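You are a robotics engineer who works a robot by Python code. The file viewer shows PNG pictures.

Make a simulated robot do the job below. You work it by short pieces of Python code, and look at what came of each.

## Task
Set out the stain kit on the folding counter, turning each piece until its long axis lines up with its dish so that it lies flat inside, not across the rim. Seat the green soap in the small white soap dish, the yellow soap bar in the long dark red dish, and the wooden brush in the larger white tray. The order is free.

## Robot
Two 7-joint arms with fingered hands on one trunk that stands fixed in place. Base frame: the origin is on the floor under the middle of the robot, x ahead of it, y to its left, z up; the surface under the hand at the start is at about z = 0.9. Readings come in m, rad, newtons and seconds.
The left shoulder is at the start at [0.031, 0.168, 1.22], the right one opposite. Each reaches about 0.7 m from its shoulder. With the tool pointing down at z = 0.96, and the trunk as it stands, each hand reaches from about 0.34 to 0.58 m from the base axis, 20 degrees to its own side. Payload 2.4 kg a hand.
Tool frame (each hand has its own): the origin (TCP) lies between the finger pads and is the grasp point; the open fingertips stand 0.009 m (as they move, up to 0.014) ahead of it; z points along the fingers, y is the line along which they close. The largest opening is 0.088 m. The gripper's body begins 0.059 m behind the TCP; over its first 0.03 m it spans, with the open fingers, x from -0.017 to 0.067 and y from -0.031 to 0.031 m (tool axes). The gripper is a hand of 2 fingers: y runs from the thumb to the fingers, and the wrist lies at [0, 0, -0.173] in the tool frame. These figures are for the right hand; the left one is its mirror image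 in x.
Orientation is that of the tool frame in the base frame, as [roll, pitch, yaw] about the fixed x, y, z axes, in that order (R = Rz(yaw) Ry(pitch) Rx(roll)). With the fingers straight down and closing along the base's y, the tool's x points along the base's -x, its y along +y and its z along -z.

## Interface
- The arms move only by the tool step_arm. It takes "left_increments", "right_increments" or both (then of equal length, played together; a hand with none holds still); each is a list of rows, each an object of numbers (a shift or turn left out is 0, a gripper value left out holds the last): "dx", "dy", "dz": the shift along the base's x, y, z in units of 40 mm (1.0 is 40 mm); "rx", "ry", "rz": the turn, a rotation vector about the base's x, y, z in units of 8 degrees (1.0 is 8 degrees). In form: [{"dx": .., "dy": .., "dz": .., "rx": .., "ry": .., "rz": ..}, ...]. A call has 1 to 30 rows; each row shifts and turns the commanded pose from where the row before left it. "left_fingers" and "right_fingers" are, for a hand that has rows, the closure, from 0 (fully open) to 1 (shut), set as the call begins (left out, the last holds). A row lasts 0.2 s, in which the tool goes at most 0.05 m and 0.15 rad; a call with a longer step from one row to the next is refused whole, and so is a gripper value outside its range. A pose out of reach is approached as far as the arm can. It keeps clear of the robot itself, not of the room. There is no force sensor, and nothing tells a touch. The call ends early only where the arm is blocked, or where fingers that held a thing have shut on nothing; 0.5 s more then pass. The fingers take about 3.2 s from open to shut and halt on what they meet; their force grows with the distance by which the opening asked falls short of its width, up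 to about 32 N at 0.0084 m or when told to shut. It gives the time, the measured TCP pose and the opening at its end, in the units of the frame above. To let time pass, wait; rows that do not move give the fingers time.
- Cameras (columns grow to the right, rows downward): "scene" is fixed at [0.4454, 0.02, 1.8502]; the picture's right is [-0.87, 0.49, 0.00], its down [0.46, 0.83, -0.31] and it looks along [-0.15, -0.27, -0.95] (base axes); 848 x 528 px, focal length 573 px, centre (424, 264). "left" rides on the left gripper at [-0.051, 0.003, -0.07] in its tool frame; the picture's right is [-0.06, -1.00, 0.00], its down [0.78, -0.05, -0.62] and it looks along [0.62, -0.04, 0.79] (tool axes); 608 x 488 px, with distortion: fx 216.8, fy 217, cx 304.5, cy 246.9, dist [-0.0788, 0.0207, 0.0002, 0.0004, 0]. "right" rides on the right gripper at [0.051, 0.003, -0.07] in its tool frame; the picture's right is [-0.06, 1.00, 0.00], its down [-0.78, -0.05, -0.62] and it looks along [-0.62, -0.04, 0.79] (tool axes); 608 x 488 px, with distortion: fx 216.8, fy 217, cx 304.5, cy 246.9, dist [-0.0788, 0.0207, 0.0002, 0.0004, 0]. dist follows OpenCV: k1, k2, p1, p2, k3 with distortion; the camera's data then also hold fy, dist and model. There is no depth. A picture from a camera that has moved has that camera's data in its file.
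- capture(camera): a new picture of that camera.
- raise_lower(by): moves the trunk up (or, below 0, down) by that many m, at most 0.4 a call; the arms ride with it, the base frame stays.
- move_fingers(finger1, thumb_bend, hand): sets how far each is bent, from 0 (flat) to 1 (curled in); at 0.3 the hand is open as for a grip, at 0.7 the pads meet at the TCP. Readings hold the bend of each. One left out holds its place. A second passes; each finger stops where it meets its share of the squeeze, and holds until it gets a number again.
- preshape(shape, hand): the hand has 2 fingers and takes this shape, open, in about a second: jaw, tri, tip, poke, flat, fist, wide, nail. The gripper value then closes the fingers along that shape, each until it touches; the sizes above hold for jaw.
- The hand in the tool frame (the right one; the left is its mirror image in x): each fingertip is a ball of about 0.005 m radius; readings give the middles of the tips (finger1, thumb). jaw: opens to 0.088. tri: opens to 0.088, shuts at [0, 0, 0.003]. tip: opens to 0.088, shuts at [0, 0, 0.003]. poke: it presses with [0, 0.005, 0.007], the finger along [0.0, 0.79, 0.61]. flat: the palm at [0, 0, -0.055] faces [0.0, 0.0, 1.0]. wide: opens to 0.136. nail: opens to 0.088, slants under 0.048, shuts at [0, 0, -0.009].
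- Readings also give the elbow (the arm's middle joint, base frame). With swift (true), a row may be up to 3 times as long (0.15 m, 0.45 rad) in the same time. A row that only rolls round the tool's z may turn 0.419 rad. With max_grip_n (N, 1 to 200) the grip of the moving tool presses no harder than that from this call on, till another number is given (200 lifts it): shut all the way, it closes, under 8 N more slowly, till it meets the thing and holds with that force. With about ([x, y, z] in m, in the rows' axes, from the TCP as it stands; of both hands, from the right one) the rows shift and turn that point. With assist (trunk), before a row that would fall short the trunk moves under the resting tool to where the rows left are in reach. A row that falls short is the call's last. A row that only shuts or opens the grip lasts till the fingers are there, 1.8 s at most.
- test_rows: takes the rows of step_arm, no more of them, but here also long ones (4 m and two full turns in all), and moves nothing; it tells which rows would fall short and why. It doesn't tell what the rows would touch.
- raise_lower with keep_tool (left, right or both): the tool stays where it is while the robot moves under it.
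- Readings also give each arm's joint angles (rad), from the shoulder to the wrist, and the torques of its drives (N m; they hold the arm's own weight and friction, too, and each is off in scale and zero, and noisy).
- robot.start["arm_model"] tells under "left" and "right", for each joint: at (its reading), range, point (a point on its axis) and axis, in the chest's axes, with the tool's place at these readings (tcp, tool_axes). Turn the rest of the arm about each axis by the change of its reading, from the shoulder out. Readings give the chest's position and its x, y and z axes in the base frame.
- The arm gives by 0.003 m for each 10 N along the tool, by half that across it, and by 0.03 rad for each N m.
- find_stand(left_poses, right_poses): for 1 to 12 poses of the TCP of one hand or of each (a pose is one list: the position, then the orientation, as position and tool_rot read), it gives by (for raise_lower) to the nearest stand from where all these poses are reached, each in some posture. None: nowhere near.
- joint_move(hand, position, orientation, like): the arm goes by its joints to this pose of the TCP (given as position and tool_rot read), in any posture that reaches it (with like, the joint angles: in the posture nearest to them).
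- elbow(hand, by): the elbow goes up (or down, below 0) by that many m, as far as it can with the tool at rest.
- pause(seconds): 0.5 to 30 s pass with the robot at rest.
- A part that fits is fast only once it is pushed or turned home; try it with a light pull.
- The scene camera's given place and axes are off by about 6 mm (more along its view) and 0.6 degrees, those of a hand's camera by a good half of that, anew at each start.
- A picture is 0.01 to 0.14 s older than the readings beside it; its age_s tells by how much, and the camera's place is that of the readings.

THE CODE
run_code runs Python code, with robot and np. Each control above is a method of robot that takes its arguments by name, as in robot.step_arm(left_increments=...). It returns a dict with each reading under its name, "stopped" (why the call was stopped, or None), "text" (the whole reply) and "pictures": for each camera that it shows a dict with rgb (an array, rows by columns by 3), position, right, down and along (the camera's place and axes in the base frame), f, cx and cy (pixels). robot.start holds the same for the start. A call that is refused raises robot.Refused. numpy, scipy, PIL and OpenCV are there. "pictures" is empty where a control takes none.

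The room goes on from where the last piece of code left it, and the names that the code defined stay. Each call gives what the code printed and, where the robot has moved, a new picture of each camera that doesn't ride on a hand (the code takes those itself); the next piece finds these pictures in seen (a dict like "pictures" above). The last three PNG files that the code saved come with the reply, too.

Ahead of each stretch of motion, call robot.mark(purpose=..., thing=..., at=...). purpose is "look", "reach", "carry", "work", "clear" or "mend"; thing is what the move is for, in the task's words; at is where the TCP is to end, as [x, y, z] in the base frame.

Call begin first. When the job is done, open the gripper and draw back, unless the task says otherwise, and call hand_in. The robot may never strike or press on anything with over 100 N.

Request:
begin()

```text
The code runs in /workdir/runs/start0.
time: 0.0
left_position: [0.2988, -0.055, 1.172]
left_tool_rot: [3.141, 0.0, -3.141]
left_gripper_width: 0.088
left_shape: jaw
left_bend: [0.3, 0.3]
left_fingertips: [[-0.0003, 0.0487, 0.0027], [0.0012, -0.05, 0.0034]]
left_joint angles: [1.669, 0.127, -1.154, 1.805, -1.415, 1.967, 0.148]
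left_joint torques: [8.81, -0.19, 2.32, -0.4, 0.08, 0.06, 0.11]
left_elbow: [0.2999, 0.1767, 1.2455]
right_position: [0.3135, -0.3558, 1.2098]
right_tool_rot: [3.141, -0.002, -3.141]
right_gripper_width: 0.0881
right_shape: jaw
right_bend: [0.3, 0.3]
right_fingertips: [[0.0, 0.0495, 0.0037], [-0.0001, -0.0485, 0.0032]]
right_joint angles: [2.335, 1.36, -1.789, 1.77, -1.318, 2.014, 2.021]
right_joint torques: [4.71, -4.62, 3.06, 0.01, 0.02, 0.0, 0.05]
right_elbow: [0.0985, -0.4248, 1.2714]
trunk travel left (down, up): [-0.45, 0.4]
chest position: [0.0146, -0.0016, 1.2214]
chest axes: [[0.9989, 0.0001, -0.0477], [0.0, 1.0, 0.0017], [0.0477, -0.0017, 0.9989]]
at 0 s; pictures: scene
```

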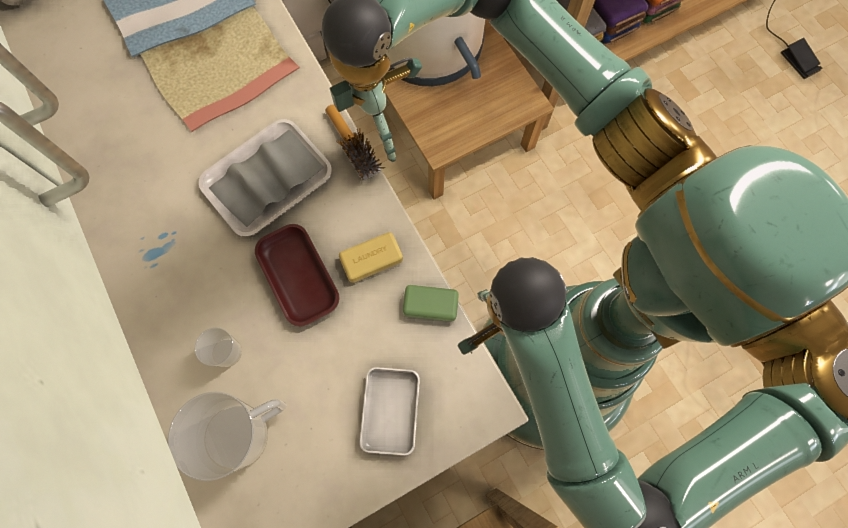

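```python
from PIL import Image
import cv2
s=robot.start
print(s.keys())
for k,v in s['pictures'].items():
    print(k,{a:b for a,b in v.items() if a!='rgb'})
print(s['arm_model'])
sc=s['pictures']['scene']
Image.fromarray(sc['rgb'][80:340,180:480]).resize((1200,1040),Image.BICUBIC).save('a.png')
l=robot.capture(camera='left'); r=robot.capture(camera='right')
print(l.keys())
for k,v in l['pictures'].items():
    print(k,{a:b for a,b in v.items() if a!='rgb'})
Image.fromarray(l['pictures']['left']['rgb']).resize((1216,976),Image.BICUBIC).save('l.png')
Image.fromarray(r['pictures']['right']['rgb']).resize((1216,976),Image.BICUBIC).save('r.png')
```

```text
dict_keys(['stopped', 'text', 'time', 'left_position', 'left_tool_rot', 'left_gripper_width', 'left_shape', 'left_bend', 'left_fingertips', 'left_joint angles', 'left_joint torques', 'left_elbow', 'right_position', 'right_tool_rot', 'right_gripper_width', 'right_shape', 'right_bend', 'right_fingertips', 'right_joint angles', 'right_joint torques', 'right_elbow', 'trunk travel left (down, up)', 'chest position', 'chest axes', 'pictures', 'arm_model'])
scene {'position': array([0.4454, 0.02  , 1.8502]), 'right': array([-0.8733,  0.4872,  0.    ]), 'down': array([ 0.4631,  0.8302, -0.3103]), 'along': array([-0.1512, -0.271 , -0.9506]), 'f': 573.2, 'cx': 424.0, 'cy': 264.0, 'age_s': 0.105}
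right {'position': array([ 0.261 , -0.3523,  1.2788]), 'right': array([6.090e-02, 9.981e-01, 3.000e-04]), 'down': array([ 0.7851, -0.0481,  0.6175]), 'along': array([ 0.6165, -0.0372, -0.7865]), 'f': 216.8, 'cx': 304.5, 'cy': 246.9, 'fy': 217.0, 'dist': array([-0.0788,  0.0207,  0.0002,  0.0004,  0.    ]), 'model': 'radial', 'age_s': 0.094}
left {'position': array([ 0.3501, -0.0514,  1.2414]), 'right': array([ 0.0628, -0.998 , -0.0015]), 'down': array([-0.784 , -0.0503,  0.6188]), 'along': array([-0.6175, -0.0378, -0.7857]), 'f': 216.8, 'cx': 304.5, 'cy': 246.9, 'fy': 217.0, 'dist': array([-0.0788,  0.0207,  0.0002,  0.0004,  0.    ]), 'model': 'radial', 'age_s': 0.083}
{'left': {'at': [1.66784, 0.12689, -1.15454, 1.80415, -1.41529, 1.96786, 0.14835], 'range': [[-1.15192, 2.96706], [-0.40143, 2.56563], [-2.56563, 2.56563], [0.03491, 2.51327], [-2.86234, 2.86234], [-2.00713, 2.00713], [-3.00197, 3.00197]], 'point': [[0.0163, 0.1058, 0.0001], [0.0163, 0.1699, 0.0], [0.0964, 0.1802, 0.008], [0.2853, 0.1793, 0.0381], [0.2997, 0.1041, 0.0739], [0.2733, -0.0506, 0.1386], [0.276, -0.0507, 0.0837]], 'axis': [[-0.0001, -1.0, 0.0017], [-0.0998, 0.0017, 0.995], [-0.987, -0.1266, -0.0988], [0.1422, -0.4027, -0.9042], [0.1555, 0.9112, -0.3814], [0.9878, -0.1477, 0.0498], [-0.05, 0.0023, 0.9987]], 'slides': [False, False, False, False, False, False, False], 'tcp': [0.282, -0.051, -0.0343], 'tool_axes': [[-0.9987, -0.0001, -0.05], [0.0, 1.0, -0.0023], [0.05, -0.0023, -0.9987]]}, 'right': {'at': [2.33612, 1.35891, -1.78949, 1.77011, -1.31703, 2.01463, 2.02161], 'range': [[-1.15192, 2.96706], [-0.40143, 2.56563], [-2.56563, 2.56563], [0.03491, 2.51327], [-2.86234, 2.86234], [-2.00713, 2.00713], [-3.00197, 3.00197]], 'point': [[0.0163, -0.1016, 0.0004], [0.0163, -0.1657, 0.0006], [0.0285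, -0.245, 0.0125], [0.0801, -0.4243, 0.0544], [0.1519, -0.418, 0.0985], [0.2861, -0.3508, 0.1779], [0.2888, -0.351, 0.1229]], 'axis': [[-0.0001, -1.0, 0.0017], [0.6949, -0.0013, -0.7191], [0.1511, -0.9774, 0.1478], [-0.5258, 0.0471, 0.8493], [0.7906, 0.3955, 0.4675], [-0.4358, 0.8997, -0.0241], [0.049, -0.003, -0.9988]], 'slides': [False, False, False, False, False, False, False], 'tcp': [0.2946, -0.3513, 0.005], 'tool_axes': [[-0.9988, -0.0008, -0.049], [-0.0007, 1.0, -0.003], [0.049, -0.003, -0.9988]]}}
dict_keys(['stopped', 'text', 'taken', 'pictures'])
left {'position': array([ 0.3501, -0.0514,  1.2414]), 'right': array([ 0.0628, -0.998 , -0.0015]), 'down': array([-0.784 , -0.0503,  0.6188]), 'along': array([-0.6175, -0.0378, -0.7857]), 'f': 216.8, 'cx': 304.5, 'cy': 246.9, 'fy': 217.0, 'dist': array([-0.0788,  0.0207,  0.0002,  0.0004,  0.    ]), 'model': 'radial', 'age_s': 0.083}
at 0 s; pictures: a.png, l.png, r.png
```

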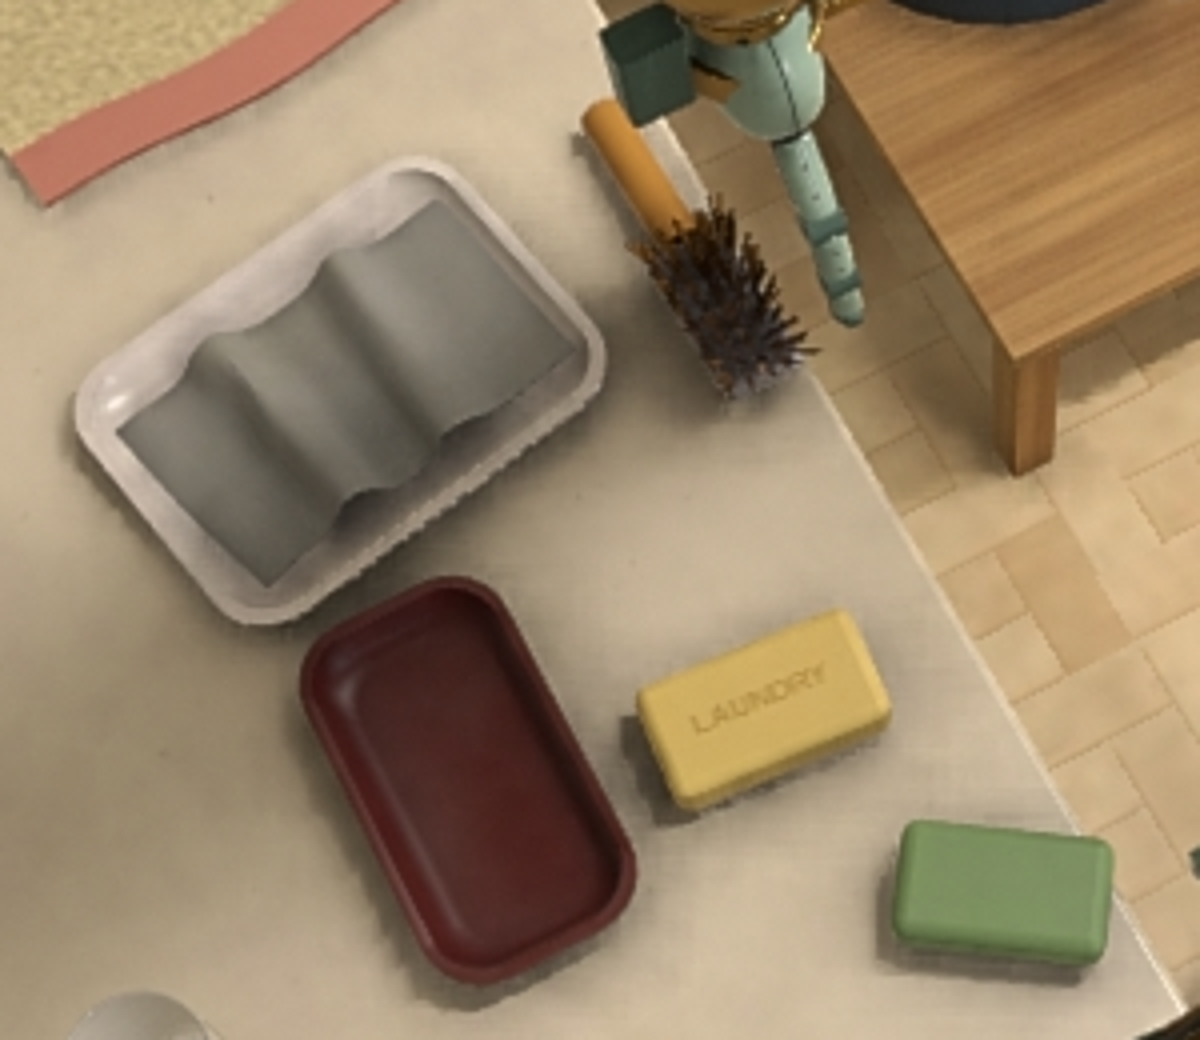

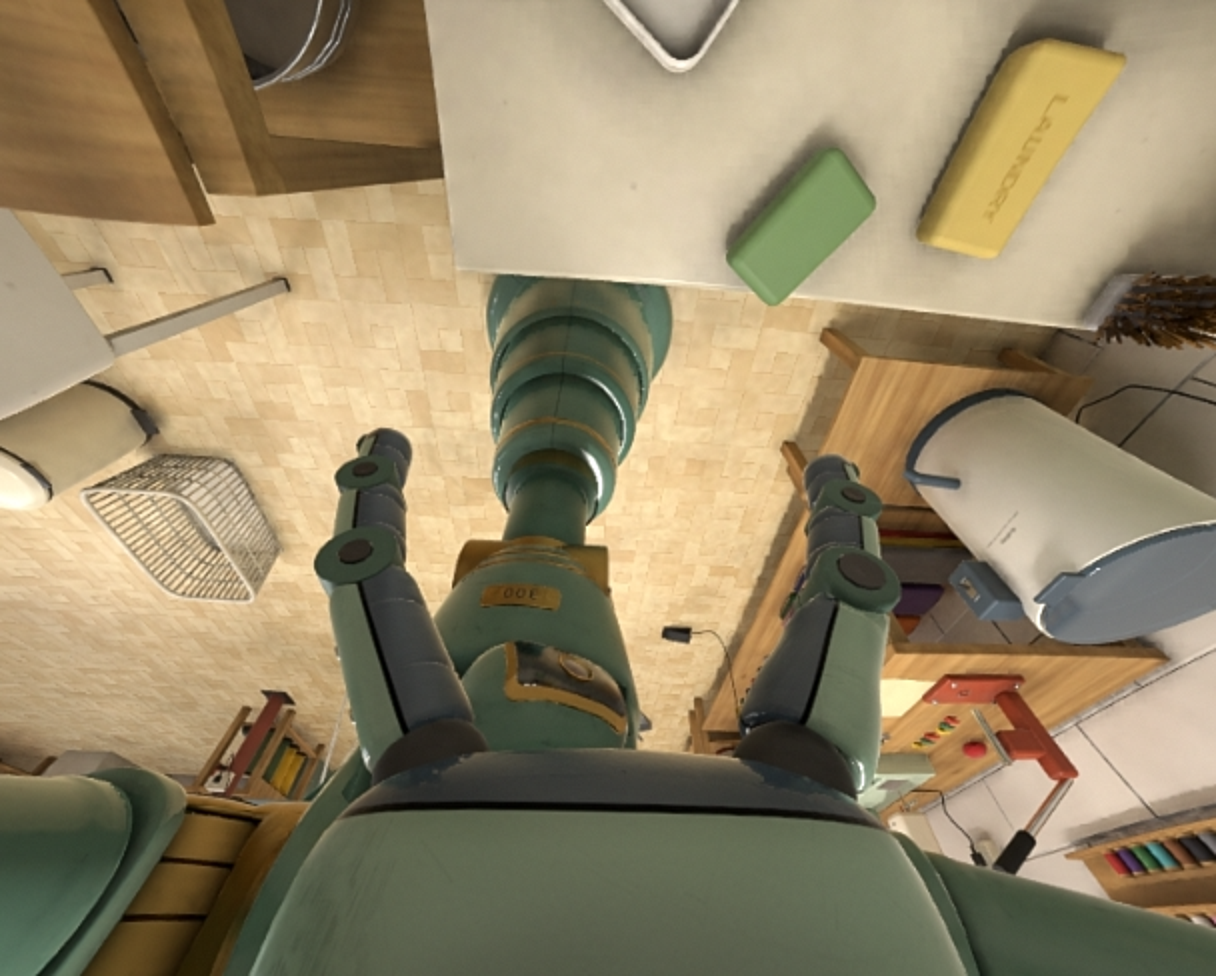

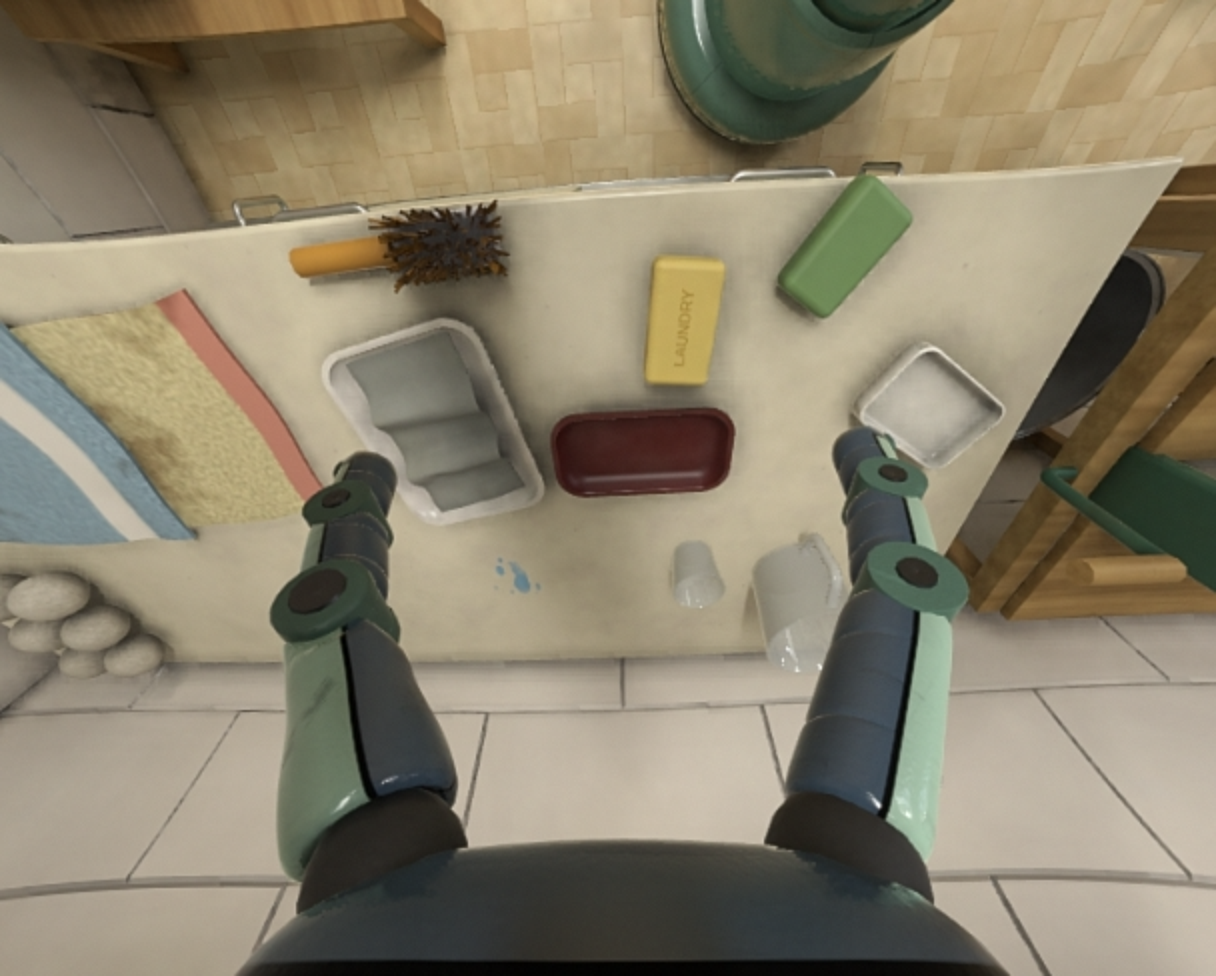

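```python
from scipy.spatial.transform import Rotation as Rot
L0=l['pictures']['left']; R0=r['pictures']['right']; S0=sc
def ray(c,u,v):
    if 'dist' in c:
        K=np.array([[c['f'],0,c['cx']],[0,c['fy'],c['cy']],[0,0,1]])
        p=cv2.undistortPointsIter(np.array([[[u,v]]],float),K,np.array(c['dist'],float),None,None,(3,100,1e-9))[0,0]
    else: p=[(u-c['cx'])/c['f'],(v-c['cy'])/c['f']]
    d=p[0]*np.array(c['right'])+p[1]*np.array(c['down'])+np.array(c['along'])
    return np.array(c['position']),d/np.linalg.norm(d)
def onz(c,u,v,z):
    o,d=ray(c,u,v); return o+d*(z-o[2])/d[2]
def proj(c,P):
    P=np.atleast_2d(P)-c['position']
    X=np.stack([P@c['right'],P@c['down'],P@c['along']],1)
    x=X[:,0]/X[:,2]; y=X[:,1]/X[:,2]
    if 'dist' in c:
        k1,k2,p1,p2,k3=c['dist']; r2=x*x+y*y; g=1+k1*r2+k2*r2*r2+k3*r2**3
        x,y=x*g+2*p1*x*y+p2*(r2+2*x*x), y*g+p1*(r2+2*y*y)+2*p2*x*y
    return np.stack([x*c['f']+c['cx'],y*c.get('fy',c['f'])+c['cy']],1)
def tri(*obs):
    A=np.zeros((3,3));b=np.zeros(3);rs=[]
    for c,u,v in obs:
        o,d=ray(c,u,v);M=np.eye(3)-np.outer(d,d);A+=M;b+=M@o;rs.append((o,M))
    P=np.linalg.solve(A,b)
    return P.round(4),[round(float(np.linalg.norm(M@(P-o))),4) for o,M in rs]
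def crop(c,x0,y0,x1,y1,k,name=None,grid=10):
    im=cv2.resize(c['rgb'][y0:y1,x0:x1],None,fx=k,fy=k,interpolation=cv2.INTER_CUBIC)
    if grid:
        for x in range((x0//grid+1)*grid,x1,grid):
            X=int((x-x0+.5)*k); cv2.line(im,(X,0),(X,8),(255,0,0),1); cv2.putText(im,str(x),(X-12,20),0,.4,(255,0,0),1)
            for y in range((y0//grid+1)*grid,y1,grid):
                cv2.circle(im,(X,int((y-y0+.5)*k)),1,(255,0,0),-1)
        for y in range((y0//grid+1)*grid,y1,grid):
            Y=int((y-y0+.5)*k); cv2.putText(im,str(y),(0,Y+4),0,.4,(255,0,0),1)
    if name: Image.fromarray(im).save(name)
    return im
def ortho(c,z,x0,x1,y0,y1,res=0.0005,grid=0.02):
    # picture: up=+x, left=+y
    xs=np.arange(x1,x0,-res); ys=np.arange(y1,y0,-res)
    X,Y=np.meshgrid(xs,ys,indexing='ij')
    uv=proj(c,np.stack([X.ravel(),Y.ravel(),np.full(X.size,z)],1)).reshape(*X.shape,2).astype(np.float32)
    im=cv2.remap(c['rgb'],uv[...,0],uv[...,1],cv2.INTER_CUBIC)
    if grid:
        for x in np.arange(np.ceil(x0/grid)*grid,x1,grid):
            i=int(round((x1-x)/res)); cv2.putText(im,'%.2f'%x,(0,i+4),0,.35,(255,0,0),1)
            for y in np.arange(np.ceil(y0/grid)*grid,y1,grid):
                cv2.circle(im,(int(round((y1-y)/res)),i),1,(255,0,0),-1)
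        for n,y in enumerate(np.arange(np.ceil(y0/grid)*grid,y1,grid)):
            cv2.putText(im,'%.2f'%y,(int(round((y1-y)/res))-16,10+10*(n%2)),0,.35,(255,0,0),1)
    return im
print('counter corner',tri((S0,527,420),(L0,228,134),(R0,591,79)))
print('stain',tri((S0,154,253),(R0,260.5,290)))
print('towel',tri((S0,299,68),(R0,92,145)), tri((S0,192,130),(R0,158,252)))
Image.fromarray(ortho(S0,.9,.2,.65,-.58,.12,0.0006)).save('a.png')
Image.fromarray(ortho(R0,.9,.2,.65,-.58,.12,0.0006)).save('b.png')
crop(R0,135,85,295,275,6,'c.png');
```

```text
counter corner (array([0.2791, 0.0585, 0.8989]), [0.0012, 0.0038, 0.0027])
stain (array([ 0.6977, -0.4977,  0.8994]), [0.0019, 0.0019])
towel (array([ 0.3132, -0.7177,  0.9047]), [0.0022, 0.0022]) (array([ 0.5452, -0.6988,  0.9072]), [0.0062, 0.0062])
at 0 s; pictures: a.png, b.png, c.png
```

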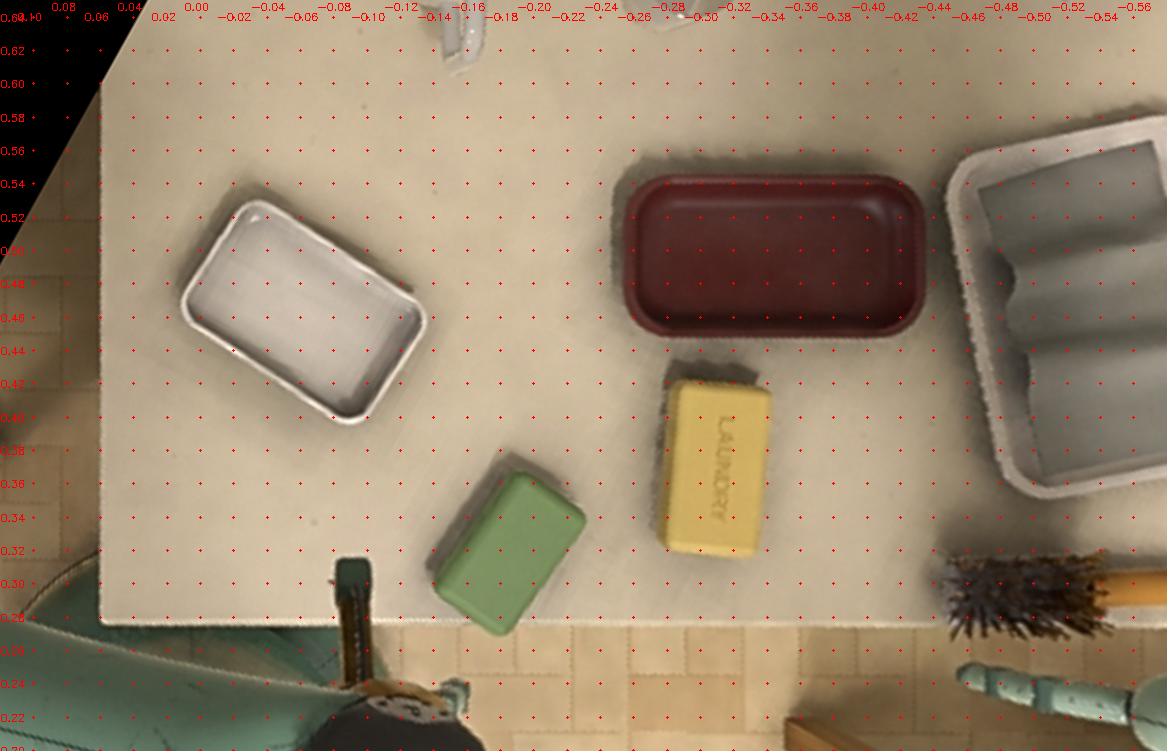

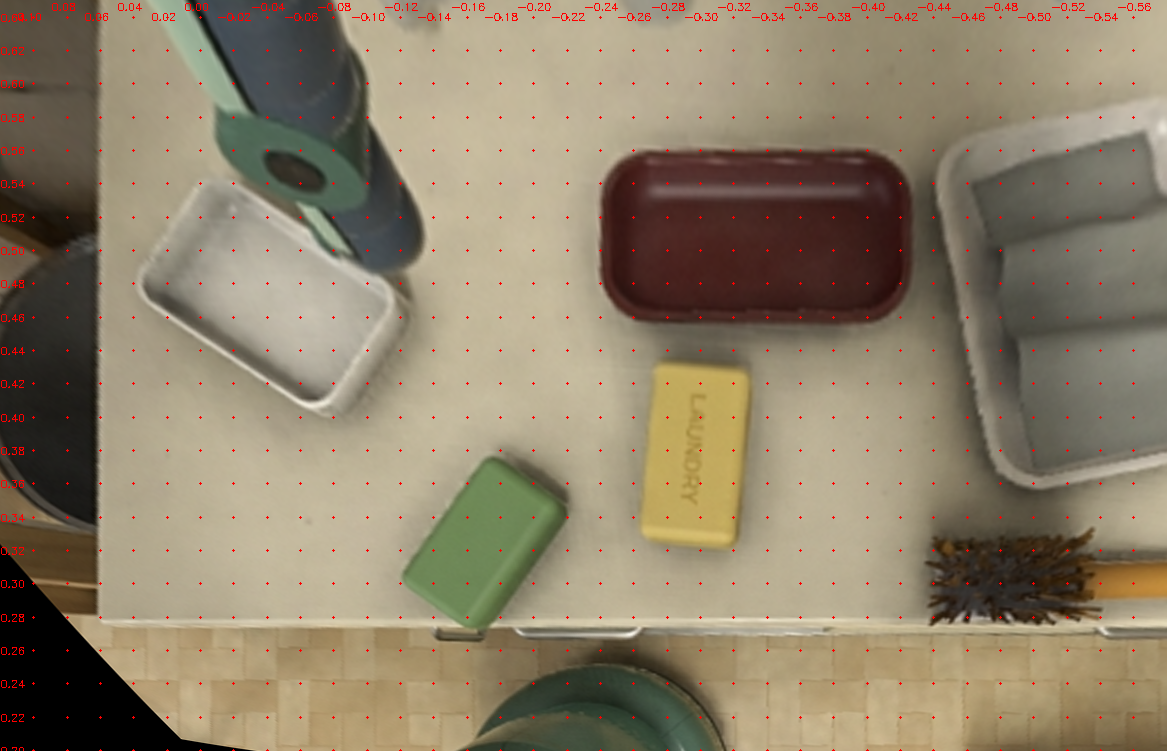

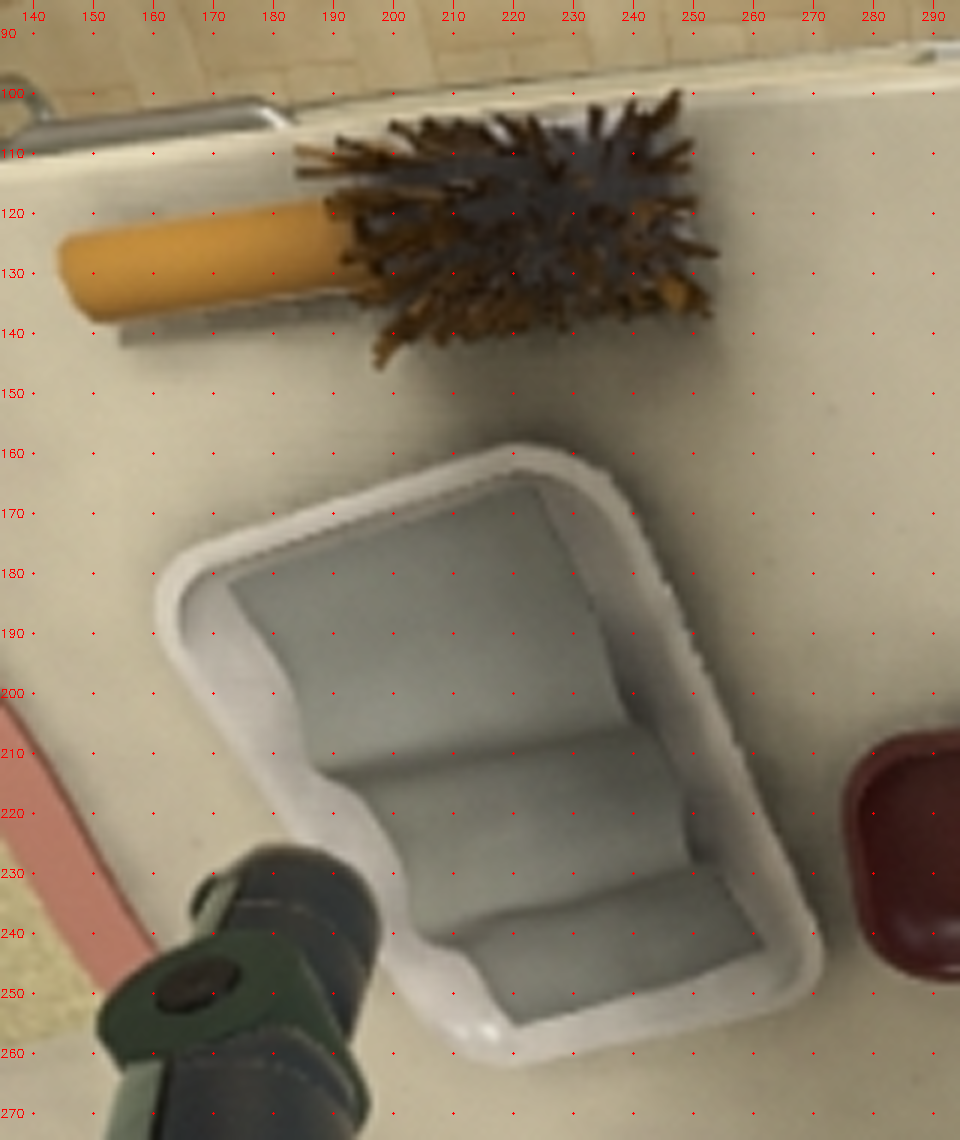

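```python
a=np.hstack([ortho(S0,.925,.26,.6,-.66,-.41,0.0005),ortho(R0,.925,.26,.6,-.66,-.41,0.0005)])
Image.fromarray(a).save('a.png')
b=np.vstack([ortho(c,.925,.26,.44,-.36,-.10,0.0004) for c in (S0,R0,L0)])
Image.fromarray(b).save('b.png')
c1=crop(S0,315,95,395,190,8); c2=crop(L0,528,105,608,200,8)
Image.fromarray(np.hstack([c1,c2])).save('c.png')
```

```text
at 0 s; pictures: a.png, b.png, c.png
```

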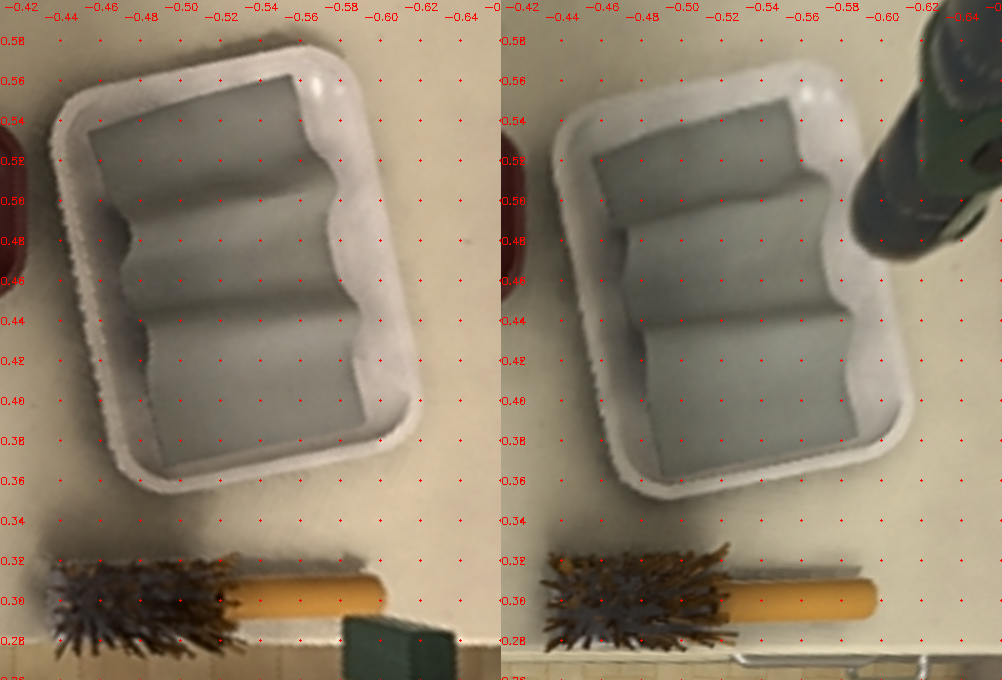

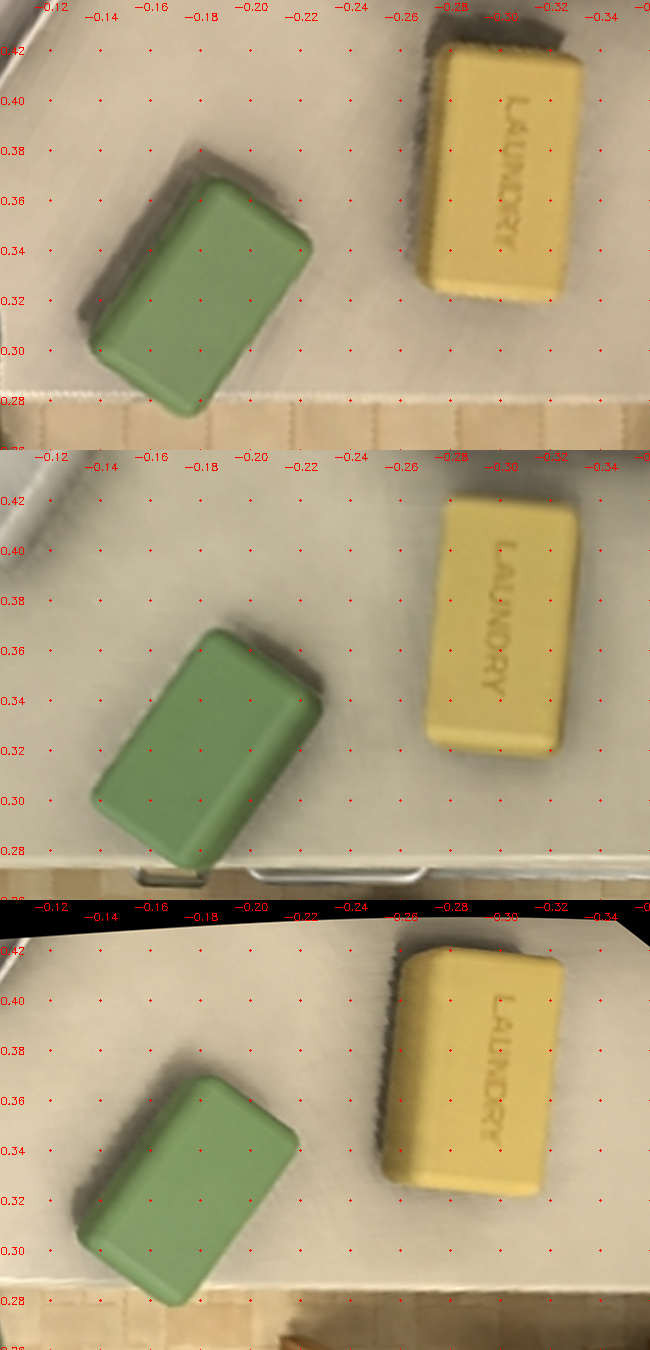

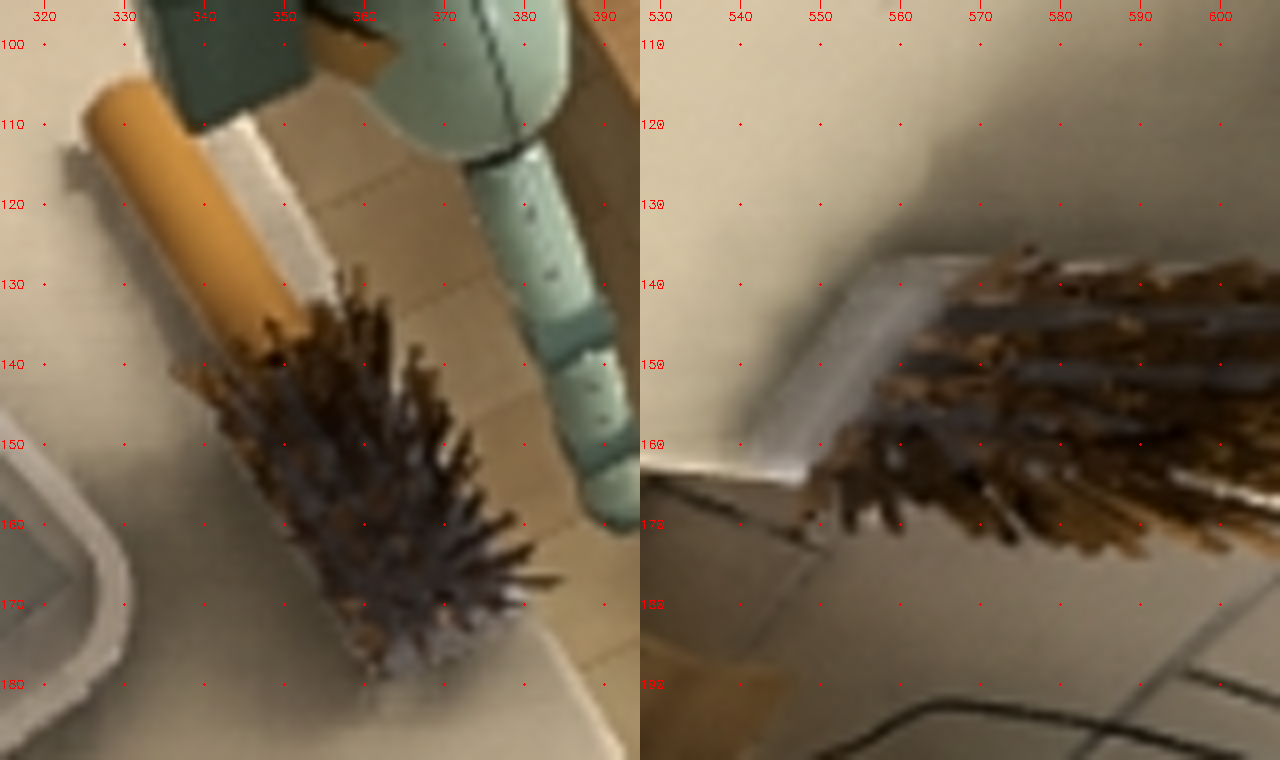

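```python
b=np.vstack([ortho(c,.922,.38,.57,-.45,.04,0.0004) for c in (S0,R0)])
Image.fromarray(b).save('b.png')
def Rt(yaw): # tool down, turned by yaw (deg) from start attitude
    return Rot.from_euler('z',yaw,degrees=True)*Rot.from_euler('xyz',[np.pi,0,np.pi])
def pose(p,yaw): return list(map(float,p))+list(map(float,Rt(yaw).as_euler('xyz')))
def rows_between(p0,R0_,p1,R1,n):
    d=(np.array(p1)-np.array(p0))/n/0.04; w=np.degrees((R1*R0_.inv()).as_rotvec())/n/8
    return [dict(dx=d[0],dy=d[1],dz=d[2],rx=w[0],ry=w[1],rz=w[2]) for _ in range(n)]
def chain(p,R,wps,n=2):
    out=[]
    for q,y in wps:
        R1=Rt(y) if np.isscalar(y) else y
        out+=rows_between(p,R,q,R1,n); p,R=q,R1
    return out
pl=np.array(s['left_position']);Rl=Rot.from_euler('xyz',s['left_tool_rot'])
pr=np.array(s['right_position']);Rr=Rot.from_euler('xyz',s['right_tool_rot'])
for ye in (56,-124):
    t=robot.test_rows(left_increments=chain(pl,Rl,[([.322,-.18,1.02],-35),([.322,-.18,.918],-35),([.322,-.18,.98],-35),([.465,-.06,.98],ye),([.465,-.06,.92],ye)]))
    print('L',ye,t['text'])
for ye in (90,-90):
    t=robot.test_rows(right_increments=chain(pr,Rr,[([.37,-.30,1.02],-4),([.37,-.30,.918],-4),([.37,-.30,.98],-4),([.495,-.335,.98],ye),([.495,-.335,.92],ye),([.495,-.335,1.02],ye),([.30,-.535,1.02],ye),([.30,-.535,.915],ye),([.30,-.535,1.0],ye),([.445,-.53,1.0],11),([.445,-.53,.93],11)]))
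    print('R',ye,t['text'])
print(robot.find_stand(right_poses=[pose([.30,-.535,.915],90),pose([.445,-.53,.93],11),pose([.445,-.53,1.0],11),pose([.495,-.335,.92],90),pose([.37,-.30,.918],-4)],left_poses=[pose([.322,-.18,.918],-35),pose([.465,-.06,.92],56)]))
```

```text
L 56 every row is in reach
left fingertips at the last pose, as now bent (base frame): [[0.423, -0.031, 0.918], [0.505, -0.087, 0.918]]
L -124 every row is in reach
left fingertips at the last pose, as now bent (base frame): [[0.504, -0.086, 0.918], [0.422, -0.031, 0.918]]
R 90 right hand would fall short: row 20, 21, 22 (row 20: the arm is stretched; short by 0.036 m and 0.332 rad; no clear posture reaches the last pose from here; it does with the tool turned by [-0.297, -0.436, 0.0] rad about the base axes; with assist the robot looks for a place from which the rows are in reach)
right fingertips at the last pose, as now bent (base frame): [[0.434, -0.48, 0.927], [0.452, -0.577, 0.928]]
R -90 right hand would fall short: row 8, 9, 10, 11, 12, 13, 14, 20, 21, 22 (row 8: joint 3, 7 at its end (1 is at the shoulder); short by 0.012 m and 0.157 rad; no clear posture reaches the last pose from here; it does with the tool turned by [-0.297, -0.436, 0.0] rad about the base axes; with assist the robot looks for a place from which the rows are in reach)
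right fingertips at the last pose, as now bent (base frame): [[0.434, -0.48, 0.927], [0.452, -0.577, 0.928]]
{'stopped': None, 'text': 'by: None', 'by': None, 'pictures': {}}
at 0 s; pictures: scene, b.png
```

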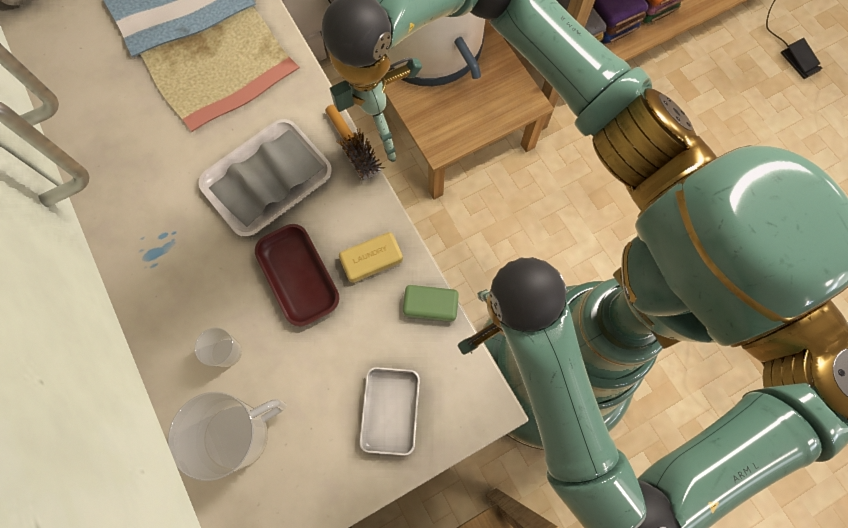

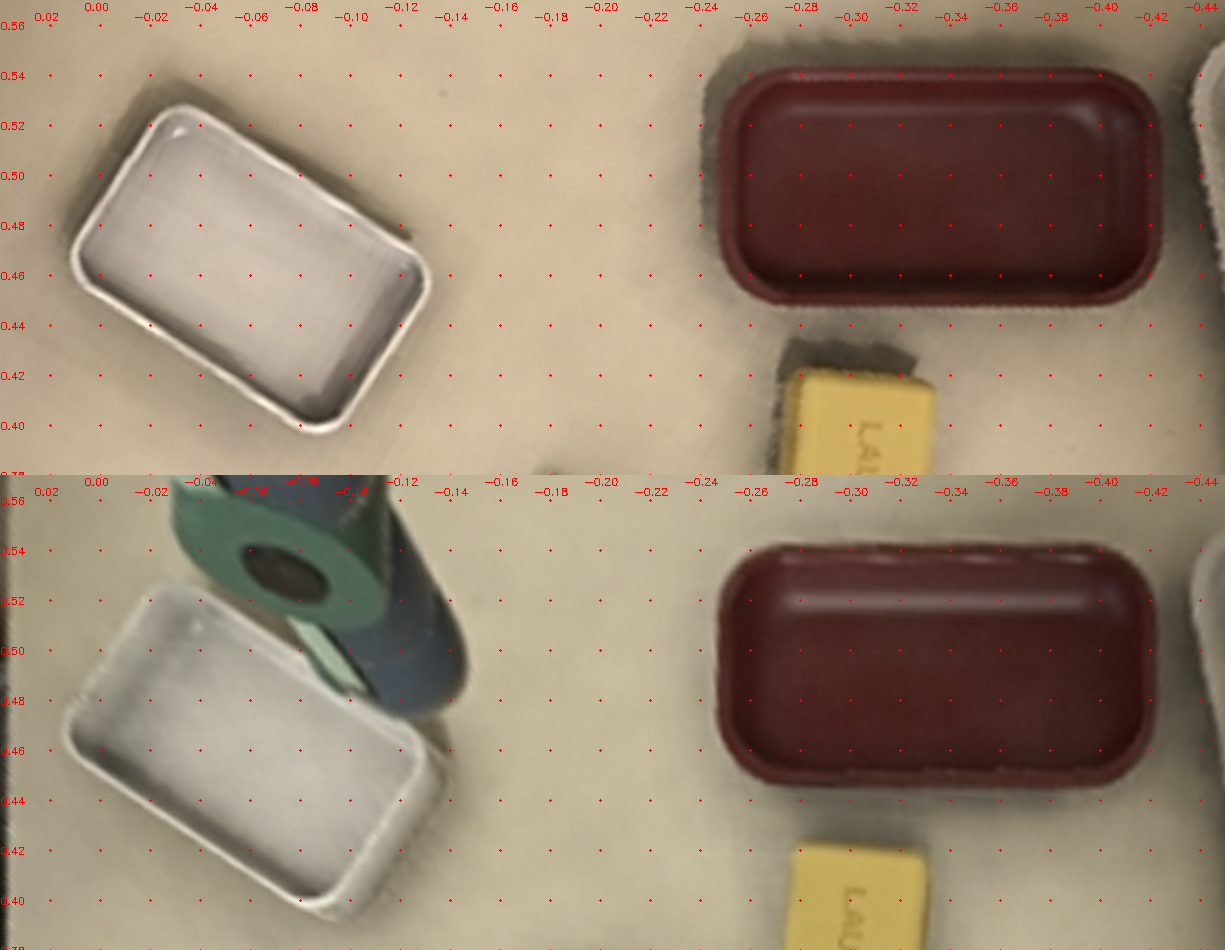

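```python
def Rb(yaw,th,ph):
    # th: wrist leans back along the heading; ph: wrist leans to the left of the heading
    return Rot.from_euler('z',yaw,degrees=True)*Rot.from_euler('x',-ph,degrees=True)*Rot.from_euler('y',-th,degrees=True)*Rt(0)
print(Rb(0,20,10).as_matrix()[:,2])
def poseR(p,R): return list(map(float,p))+list(map(float,R.as_euler('xyz')))
for th,ph in [(0,0),(10,0),(15,0),(20,0),(25,0),(10,8),(15,8),(20,8),(15,12),(20,12),(15,15),(20,15)]:
    g=[.30,-.548,.917]; d=[.435,-.523,.922]; du=[.435,-.523,.98]
    f=robot.find_stand(right_poses=[poseR(g,Rb(90,th,ph)),poseR(d,Rb(11,th,ph)),poseR(du,Rb(11,th,ph))])
    t=robot.test_rows(right_increments=chain(pr,Rr,[([.495,-.335,1.02],90),([.30,-.548,1.0],Rb(90,th,ph)),(g,Rb(90,th,ph)),([.30,-.548,.98],Rb(90,th,ph)),(du,Rb(11,th,ph)),(d,Rb(11,th,ph))]))
    sh=np.array([.031,-.167,1.22])
    print(th,ph,f['by'],[round(np.linalg.norm(np.array(p)-.173*R.as_matrix()[:,2]-sh),3) for p,R in ((g,Rb(90,th,ph)),(d,Rb(11,th,ph)))],t['text'][:150].split('\n')[0])
# liner heights
def O(c,z,px,py,x1,y1,res): 
    return (c,*proj(c,[x1-py*res,y1-px*res,z])[0])
for n,a,b in [('far left',(88,131),(92,157)),('far right',(291,74),(285,98)),('near right',(366,425),(357,437)),('near left',(164,468),(163,481)),('ridge1 r',(357,308),(353,313)),('ridge2 r',(334,175),(327,181)),('ridge1 l',(151,340),(145,338)),('ridge2 l',(131,232),(126,235))]:
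    print(n,tri(O(S0,.925,*a,.6,-.41,.0005),O(R0,.925,*b,.6,-.41,.0005)))
```

```text
[ 0.34202014 -0.16317591 -0.92541658]
0 0 None [np.float64(0.484), np.float64(0.553)] right hand would fall short: row 10, 11, 12 (row 10: the arm is stretched; short by 0.026 m and 0.244 rad; the last pose is in reach with the trunk mo
10 0 None [np.float64(0.509), np.float64(0.536)] right hand would fall short: row 11, 12 (row 11: the arm is stretched; short by 0.01 m and 0.0 rad; the last pose is in reach with the trunk moved by 
15 0 None [np.float64(0.522), np.float64(0.529)] every row is in reach
20 0 None [np.float64(0.535), np.float64(0.522)] right hand would fall short: row 6 (row 6: the arm is stretched; short by 0.03 m and 0.0 rad; another posture of the arm reaches the last pose; with a
25 0 None [np.float64(0.548), np.float64(0.517)] right hand would fall short: row 4, 5, 6, 7, 8, 9 (row 4: the arm is stretched; short by 0.01 m and 0.017 rad; another posture of the arm reaches the 
10 8 -0.1 [np.float64(0.497), np.float64(0.518)] every row is in reach
15 8 -0.1 [np.float64(0.51), np.float64(0.511)] every row is in reach
20 8 -0.2 [np.float64(0.524), np.float64(0.505)] every row is in reach
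15 12 -0.1 [np.float64(0.506), np.float64(0.502)] every row is in reach
20 12 -0.2 [np.float64(0.519), np.float64(0.496)] every row is in reach
15 15 -0.1 [np.float64(0.502), np.float64(0.496)] every row is in reach
20 15 -0.2 [np.float64(0.516), np.float64(0.49)] every row is in reach
far left (array([ 0.5359, -0.4624,  0.9064]), [0.0011, 0.0011])
far right (array([ 0.5647, -0.5632,  0.9094]), [0.0017, 0.0017])
near right (array([ 0.3867, -0.6002,  0.9109]), [0.0019, 0.0019])
near left (array([ 0.3643, -0.4986,  0.9105]), [0.0014, 0.0014])
ridge1 r (array([ 0.446 , -0.5903,  0.9207]), [0.0009, 0.0009])
ridge2 r (array([ 0.5126, -0.5774,  0.9216]), [0.0016, 0.0016])
ridge1 l (array([ 0.4297, -0.4821,  0.929 ]), [0.0011, 0.0011])
ridge2 l (array([ 0.4836, -0.4744,  0.9245]), [0.0013, 0.0013])
at 0 s; pictures: scene
```

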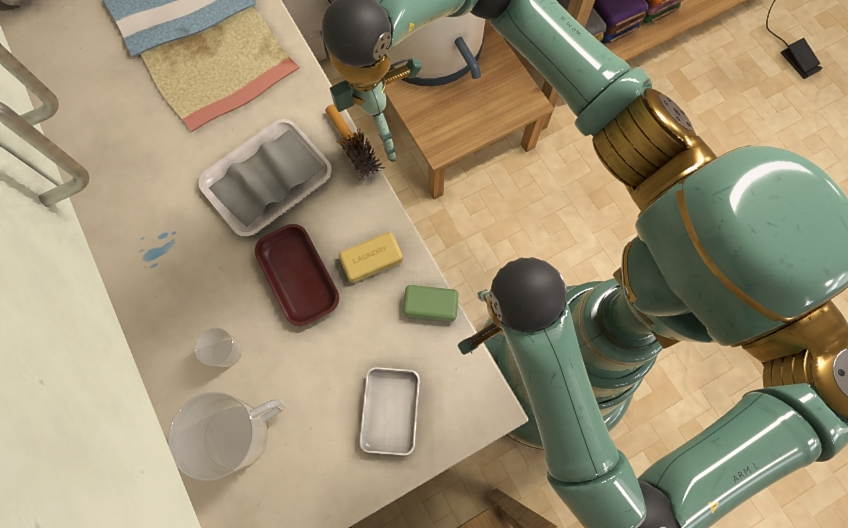

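```python
from scipy.spatial.transform import Slerp
from scipy.ndimage import gaussian_filter1d
cmd={'left':(pl.copy(),Rl),'right':(pr.copy(),Rr)}
last=s
def plan(hand,wps,v=0.032,w=0.13,blend=0.5):
    p,R=cmd[hand]
    P=[np.array(p,float)];Rs=[R]
    for q,y in wps:
        P.append(np.array(q,float)); Rs.append(Rt(y) if np.isscalar(y) else y)
    T=[0]
    for i in range(1,len(P)):
        T.append(T[-1]+max(np.linalg.norm(P[i]-P[i-1])/v,(Rs[i]*Rs[i-1].inv()).magnitude()/w,1e-3))
    T=np.array(T); P=np.array(P)
    RV=np.array([(x*Rs[0].inv()).as_rotvec() for x in Rs])
    pad=2*blend
    n=int(np.ceil(T[-1]+2*pad*0.6))
    tt=np.linspace(-3*pad,T[-1]+3*pad,3000); dt=tt[1]-tt[0]
    X=np.stack([np.interp(tt,T,c) for c in np.hstack([P,RV]).T],1)
    X=gaussian_filter1d(X,blend/dt,axis=0,mode='nearest')
    ts=np.linspace(-pad*0.6,T[-1]+pad*0.6,n+1)
    Y=np.stack([np.interp(ts,tt,c) for c in X.T],1)
    Y[0]=np.r_[P[0],RV[0]];Y[-1]=np.r_[P[-1],RV[-1]]
    rows=[]
    for a,b in zip(Y[:-1],Y[1:]):
        d=(b[:3]-a[:3])/0.04; ww=np.degrees((Rot.from_rotvec(b[3:])*Rot.from_rotvec(a[3:]).inv()).as_rotvec())/8
        rows.append({k:float(x) for k,x in zip(('dx','dy','dz','rx','ry','rz'),np.r_[d,ww])})
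    return rows,(P[-1],Rs[-1])
def show(o,hand):
    print('stopped',o['stopped'],'t',o['time'])
    for k in ('position','tool_rot','gripper_width','fingertips','joint angles','joint torques','elbow'): print(' ',k,o[hand+'_'+k])
    print('  chest',o['chest position'])
    e=np.array(o[hand+'_position'])-cmd[hand][0]
    print('  err mm',(e*1000).round(1),'deg',np.degrees((Rot.from_euler('xyz',o[hand+'_tool_rot'])*cmd[hand][1].inv()).as_rotvec()).round(2))
def go(hand,wps,fingers=None,v=0.032,w=0.13,blend=0.7,**kw):
    global last
    rows,end=plan(hand,wps,v,w,blend)
    t=robot.test_rows(**{hand+'_increments':rows})
    if not t['text'].startswith('every row'):
        print('NOT MOVED',t['text']); return None
    a={hand+'_increments':rows}
    if fingers is not None: a[hand+'_fingers']=fingers
    o=robot.step_arm(**a,**kw); cmd[hand]=end; last=o
    print(len(rows),'rows'); show(o,hand); return o
def grip(hand,val,n=1,**kw):
    global last
    o=robot.step_arm(**{hand+'_increments':[{'dx':0}]*n,hand+'_fingers':val},**kw); last=o; show(o,hand); return o
def cap(cam,name=None):
    c=robot.capture(camera=cam)['pictures'][cam]
    if name: Image.fromarray(c['rgb']).resize((c['rgb'].shape[1]*2,c['rgb'].shape[0]*2),Image.BICUBIC).save(name)
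    return c
robot.mark(purpose='reach',thing='green soap',at=[.322,-.18,.917])
o=go('left',[([.322,-.18,1.02],-35),([.322,-.18,.975],-35)],fingers=0.15)
L1=cap('left','l.png')
Image.fromarray(np.hstack([ortho(c,.921,.26,.39,-.245,-.115,0.0003,0.01) for c in (L1,L0,R0)])).save('a.png')
```

```text
10 rows
stopped None t 3.0
  position [0.3213, -0.1799, 0.9754]
  tool_rot [3.139, 0.0, 2.534]
  gripper_width 0.0731
  fingertips [[-0.0003, 0.0414, 0.0041], [-0.0001, -0.0432, 0.0028]]
  joint angles [1.442, -0.267, -1.648, 1.255, -1.726, 1.491, -0.646]
  joint torques [9.15, -1.04, 2.73, 0.36, 0.08, 0.13, 0.09]
  elbow [0.2818, 0.0694, 1.1749]
  chest [0.0144, -0.0041, 1.2202]
  err mm [-0.7  0.1  0.4] deg [ 0.12 -0.09  0.19]
at 3 s; pictures: scene, l.png, a.png
```

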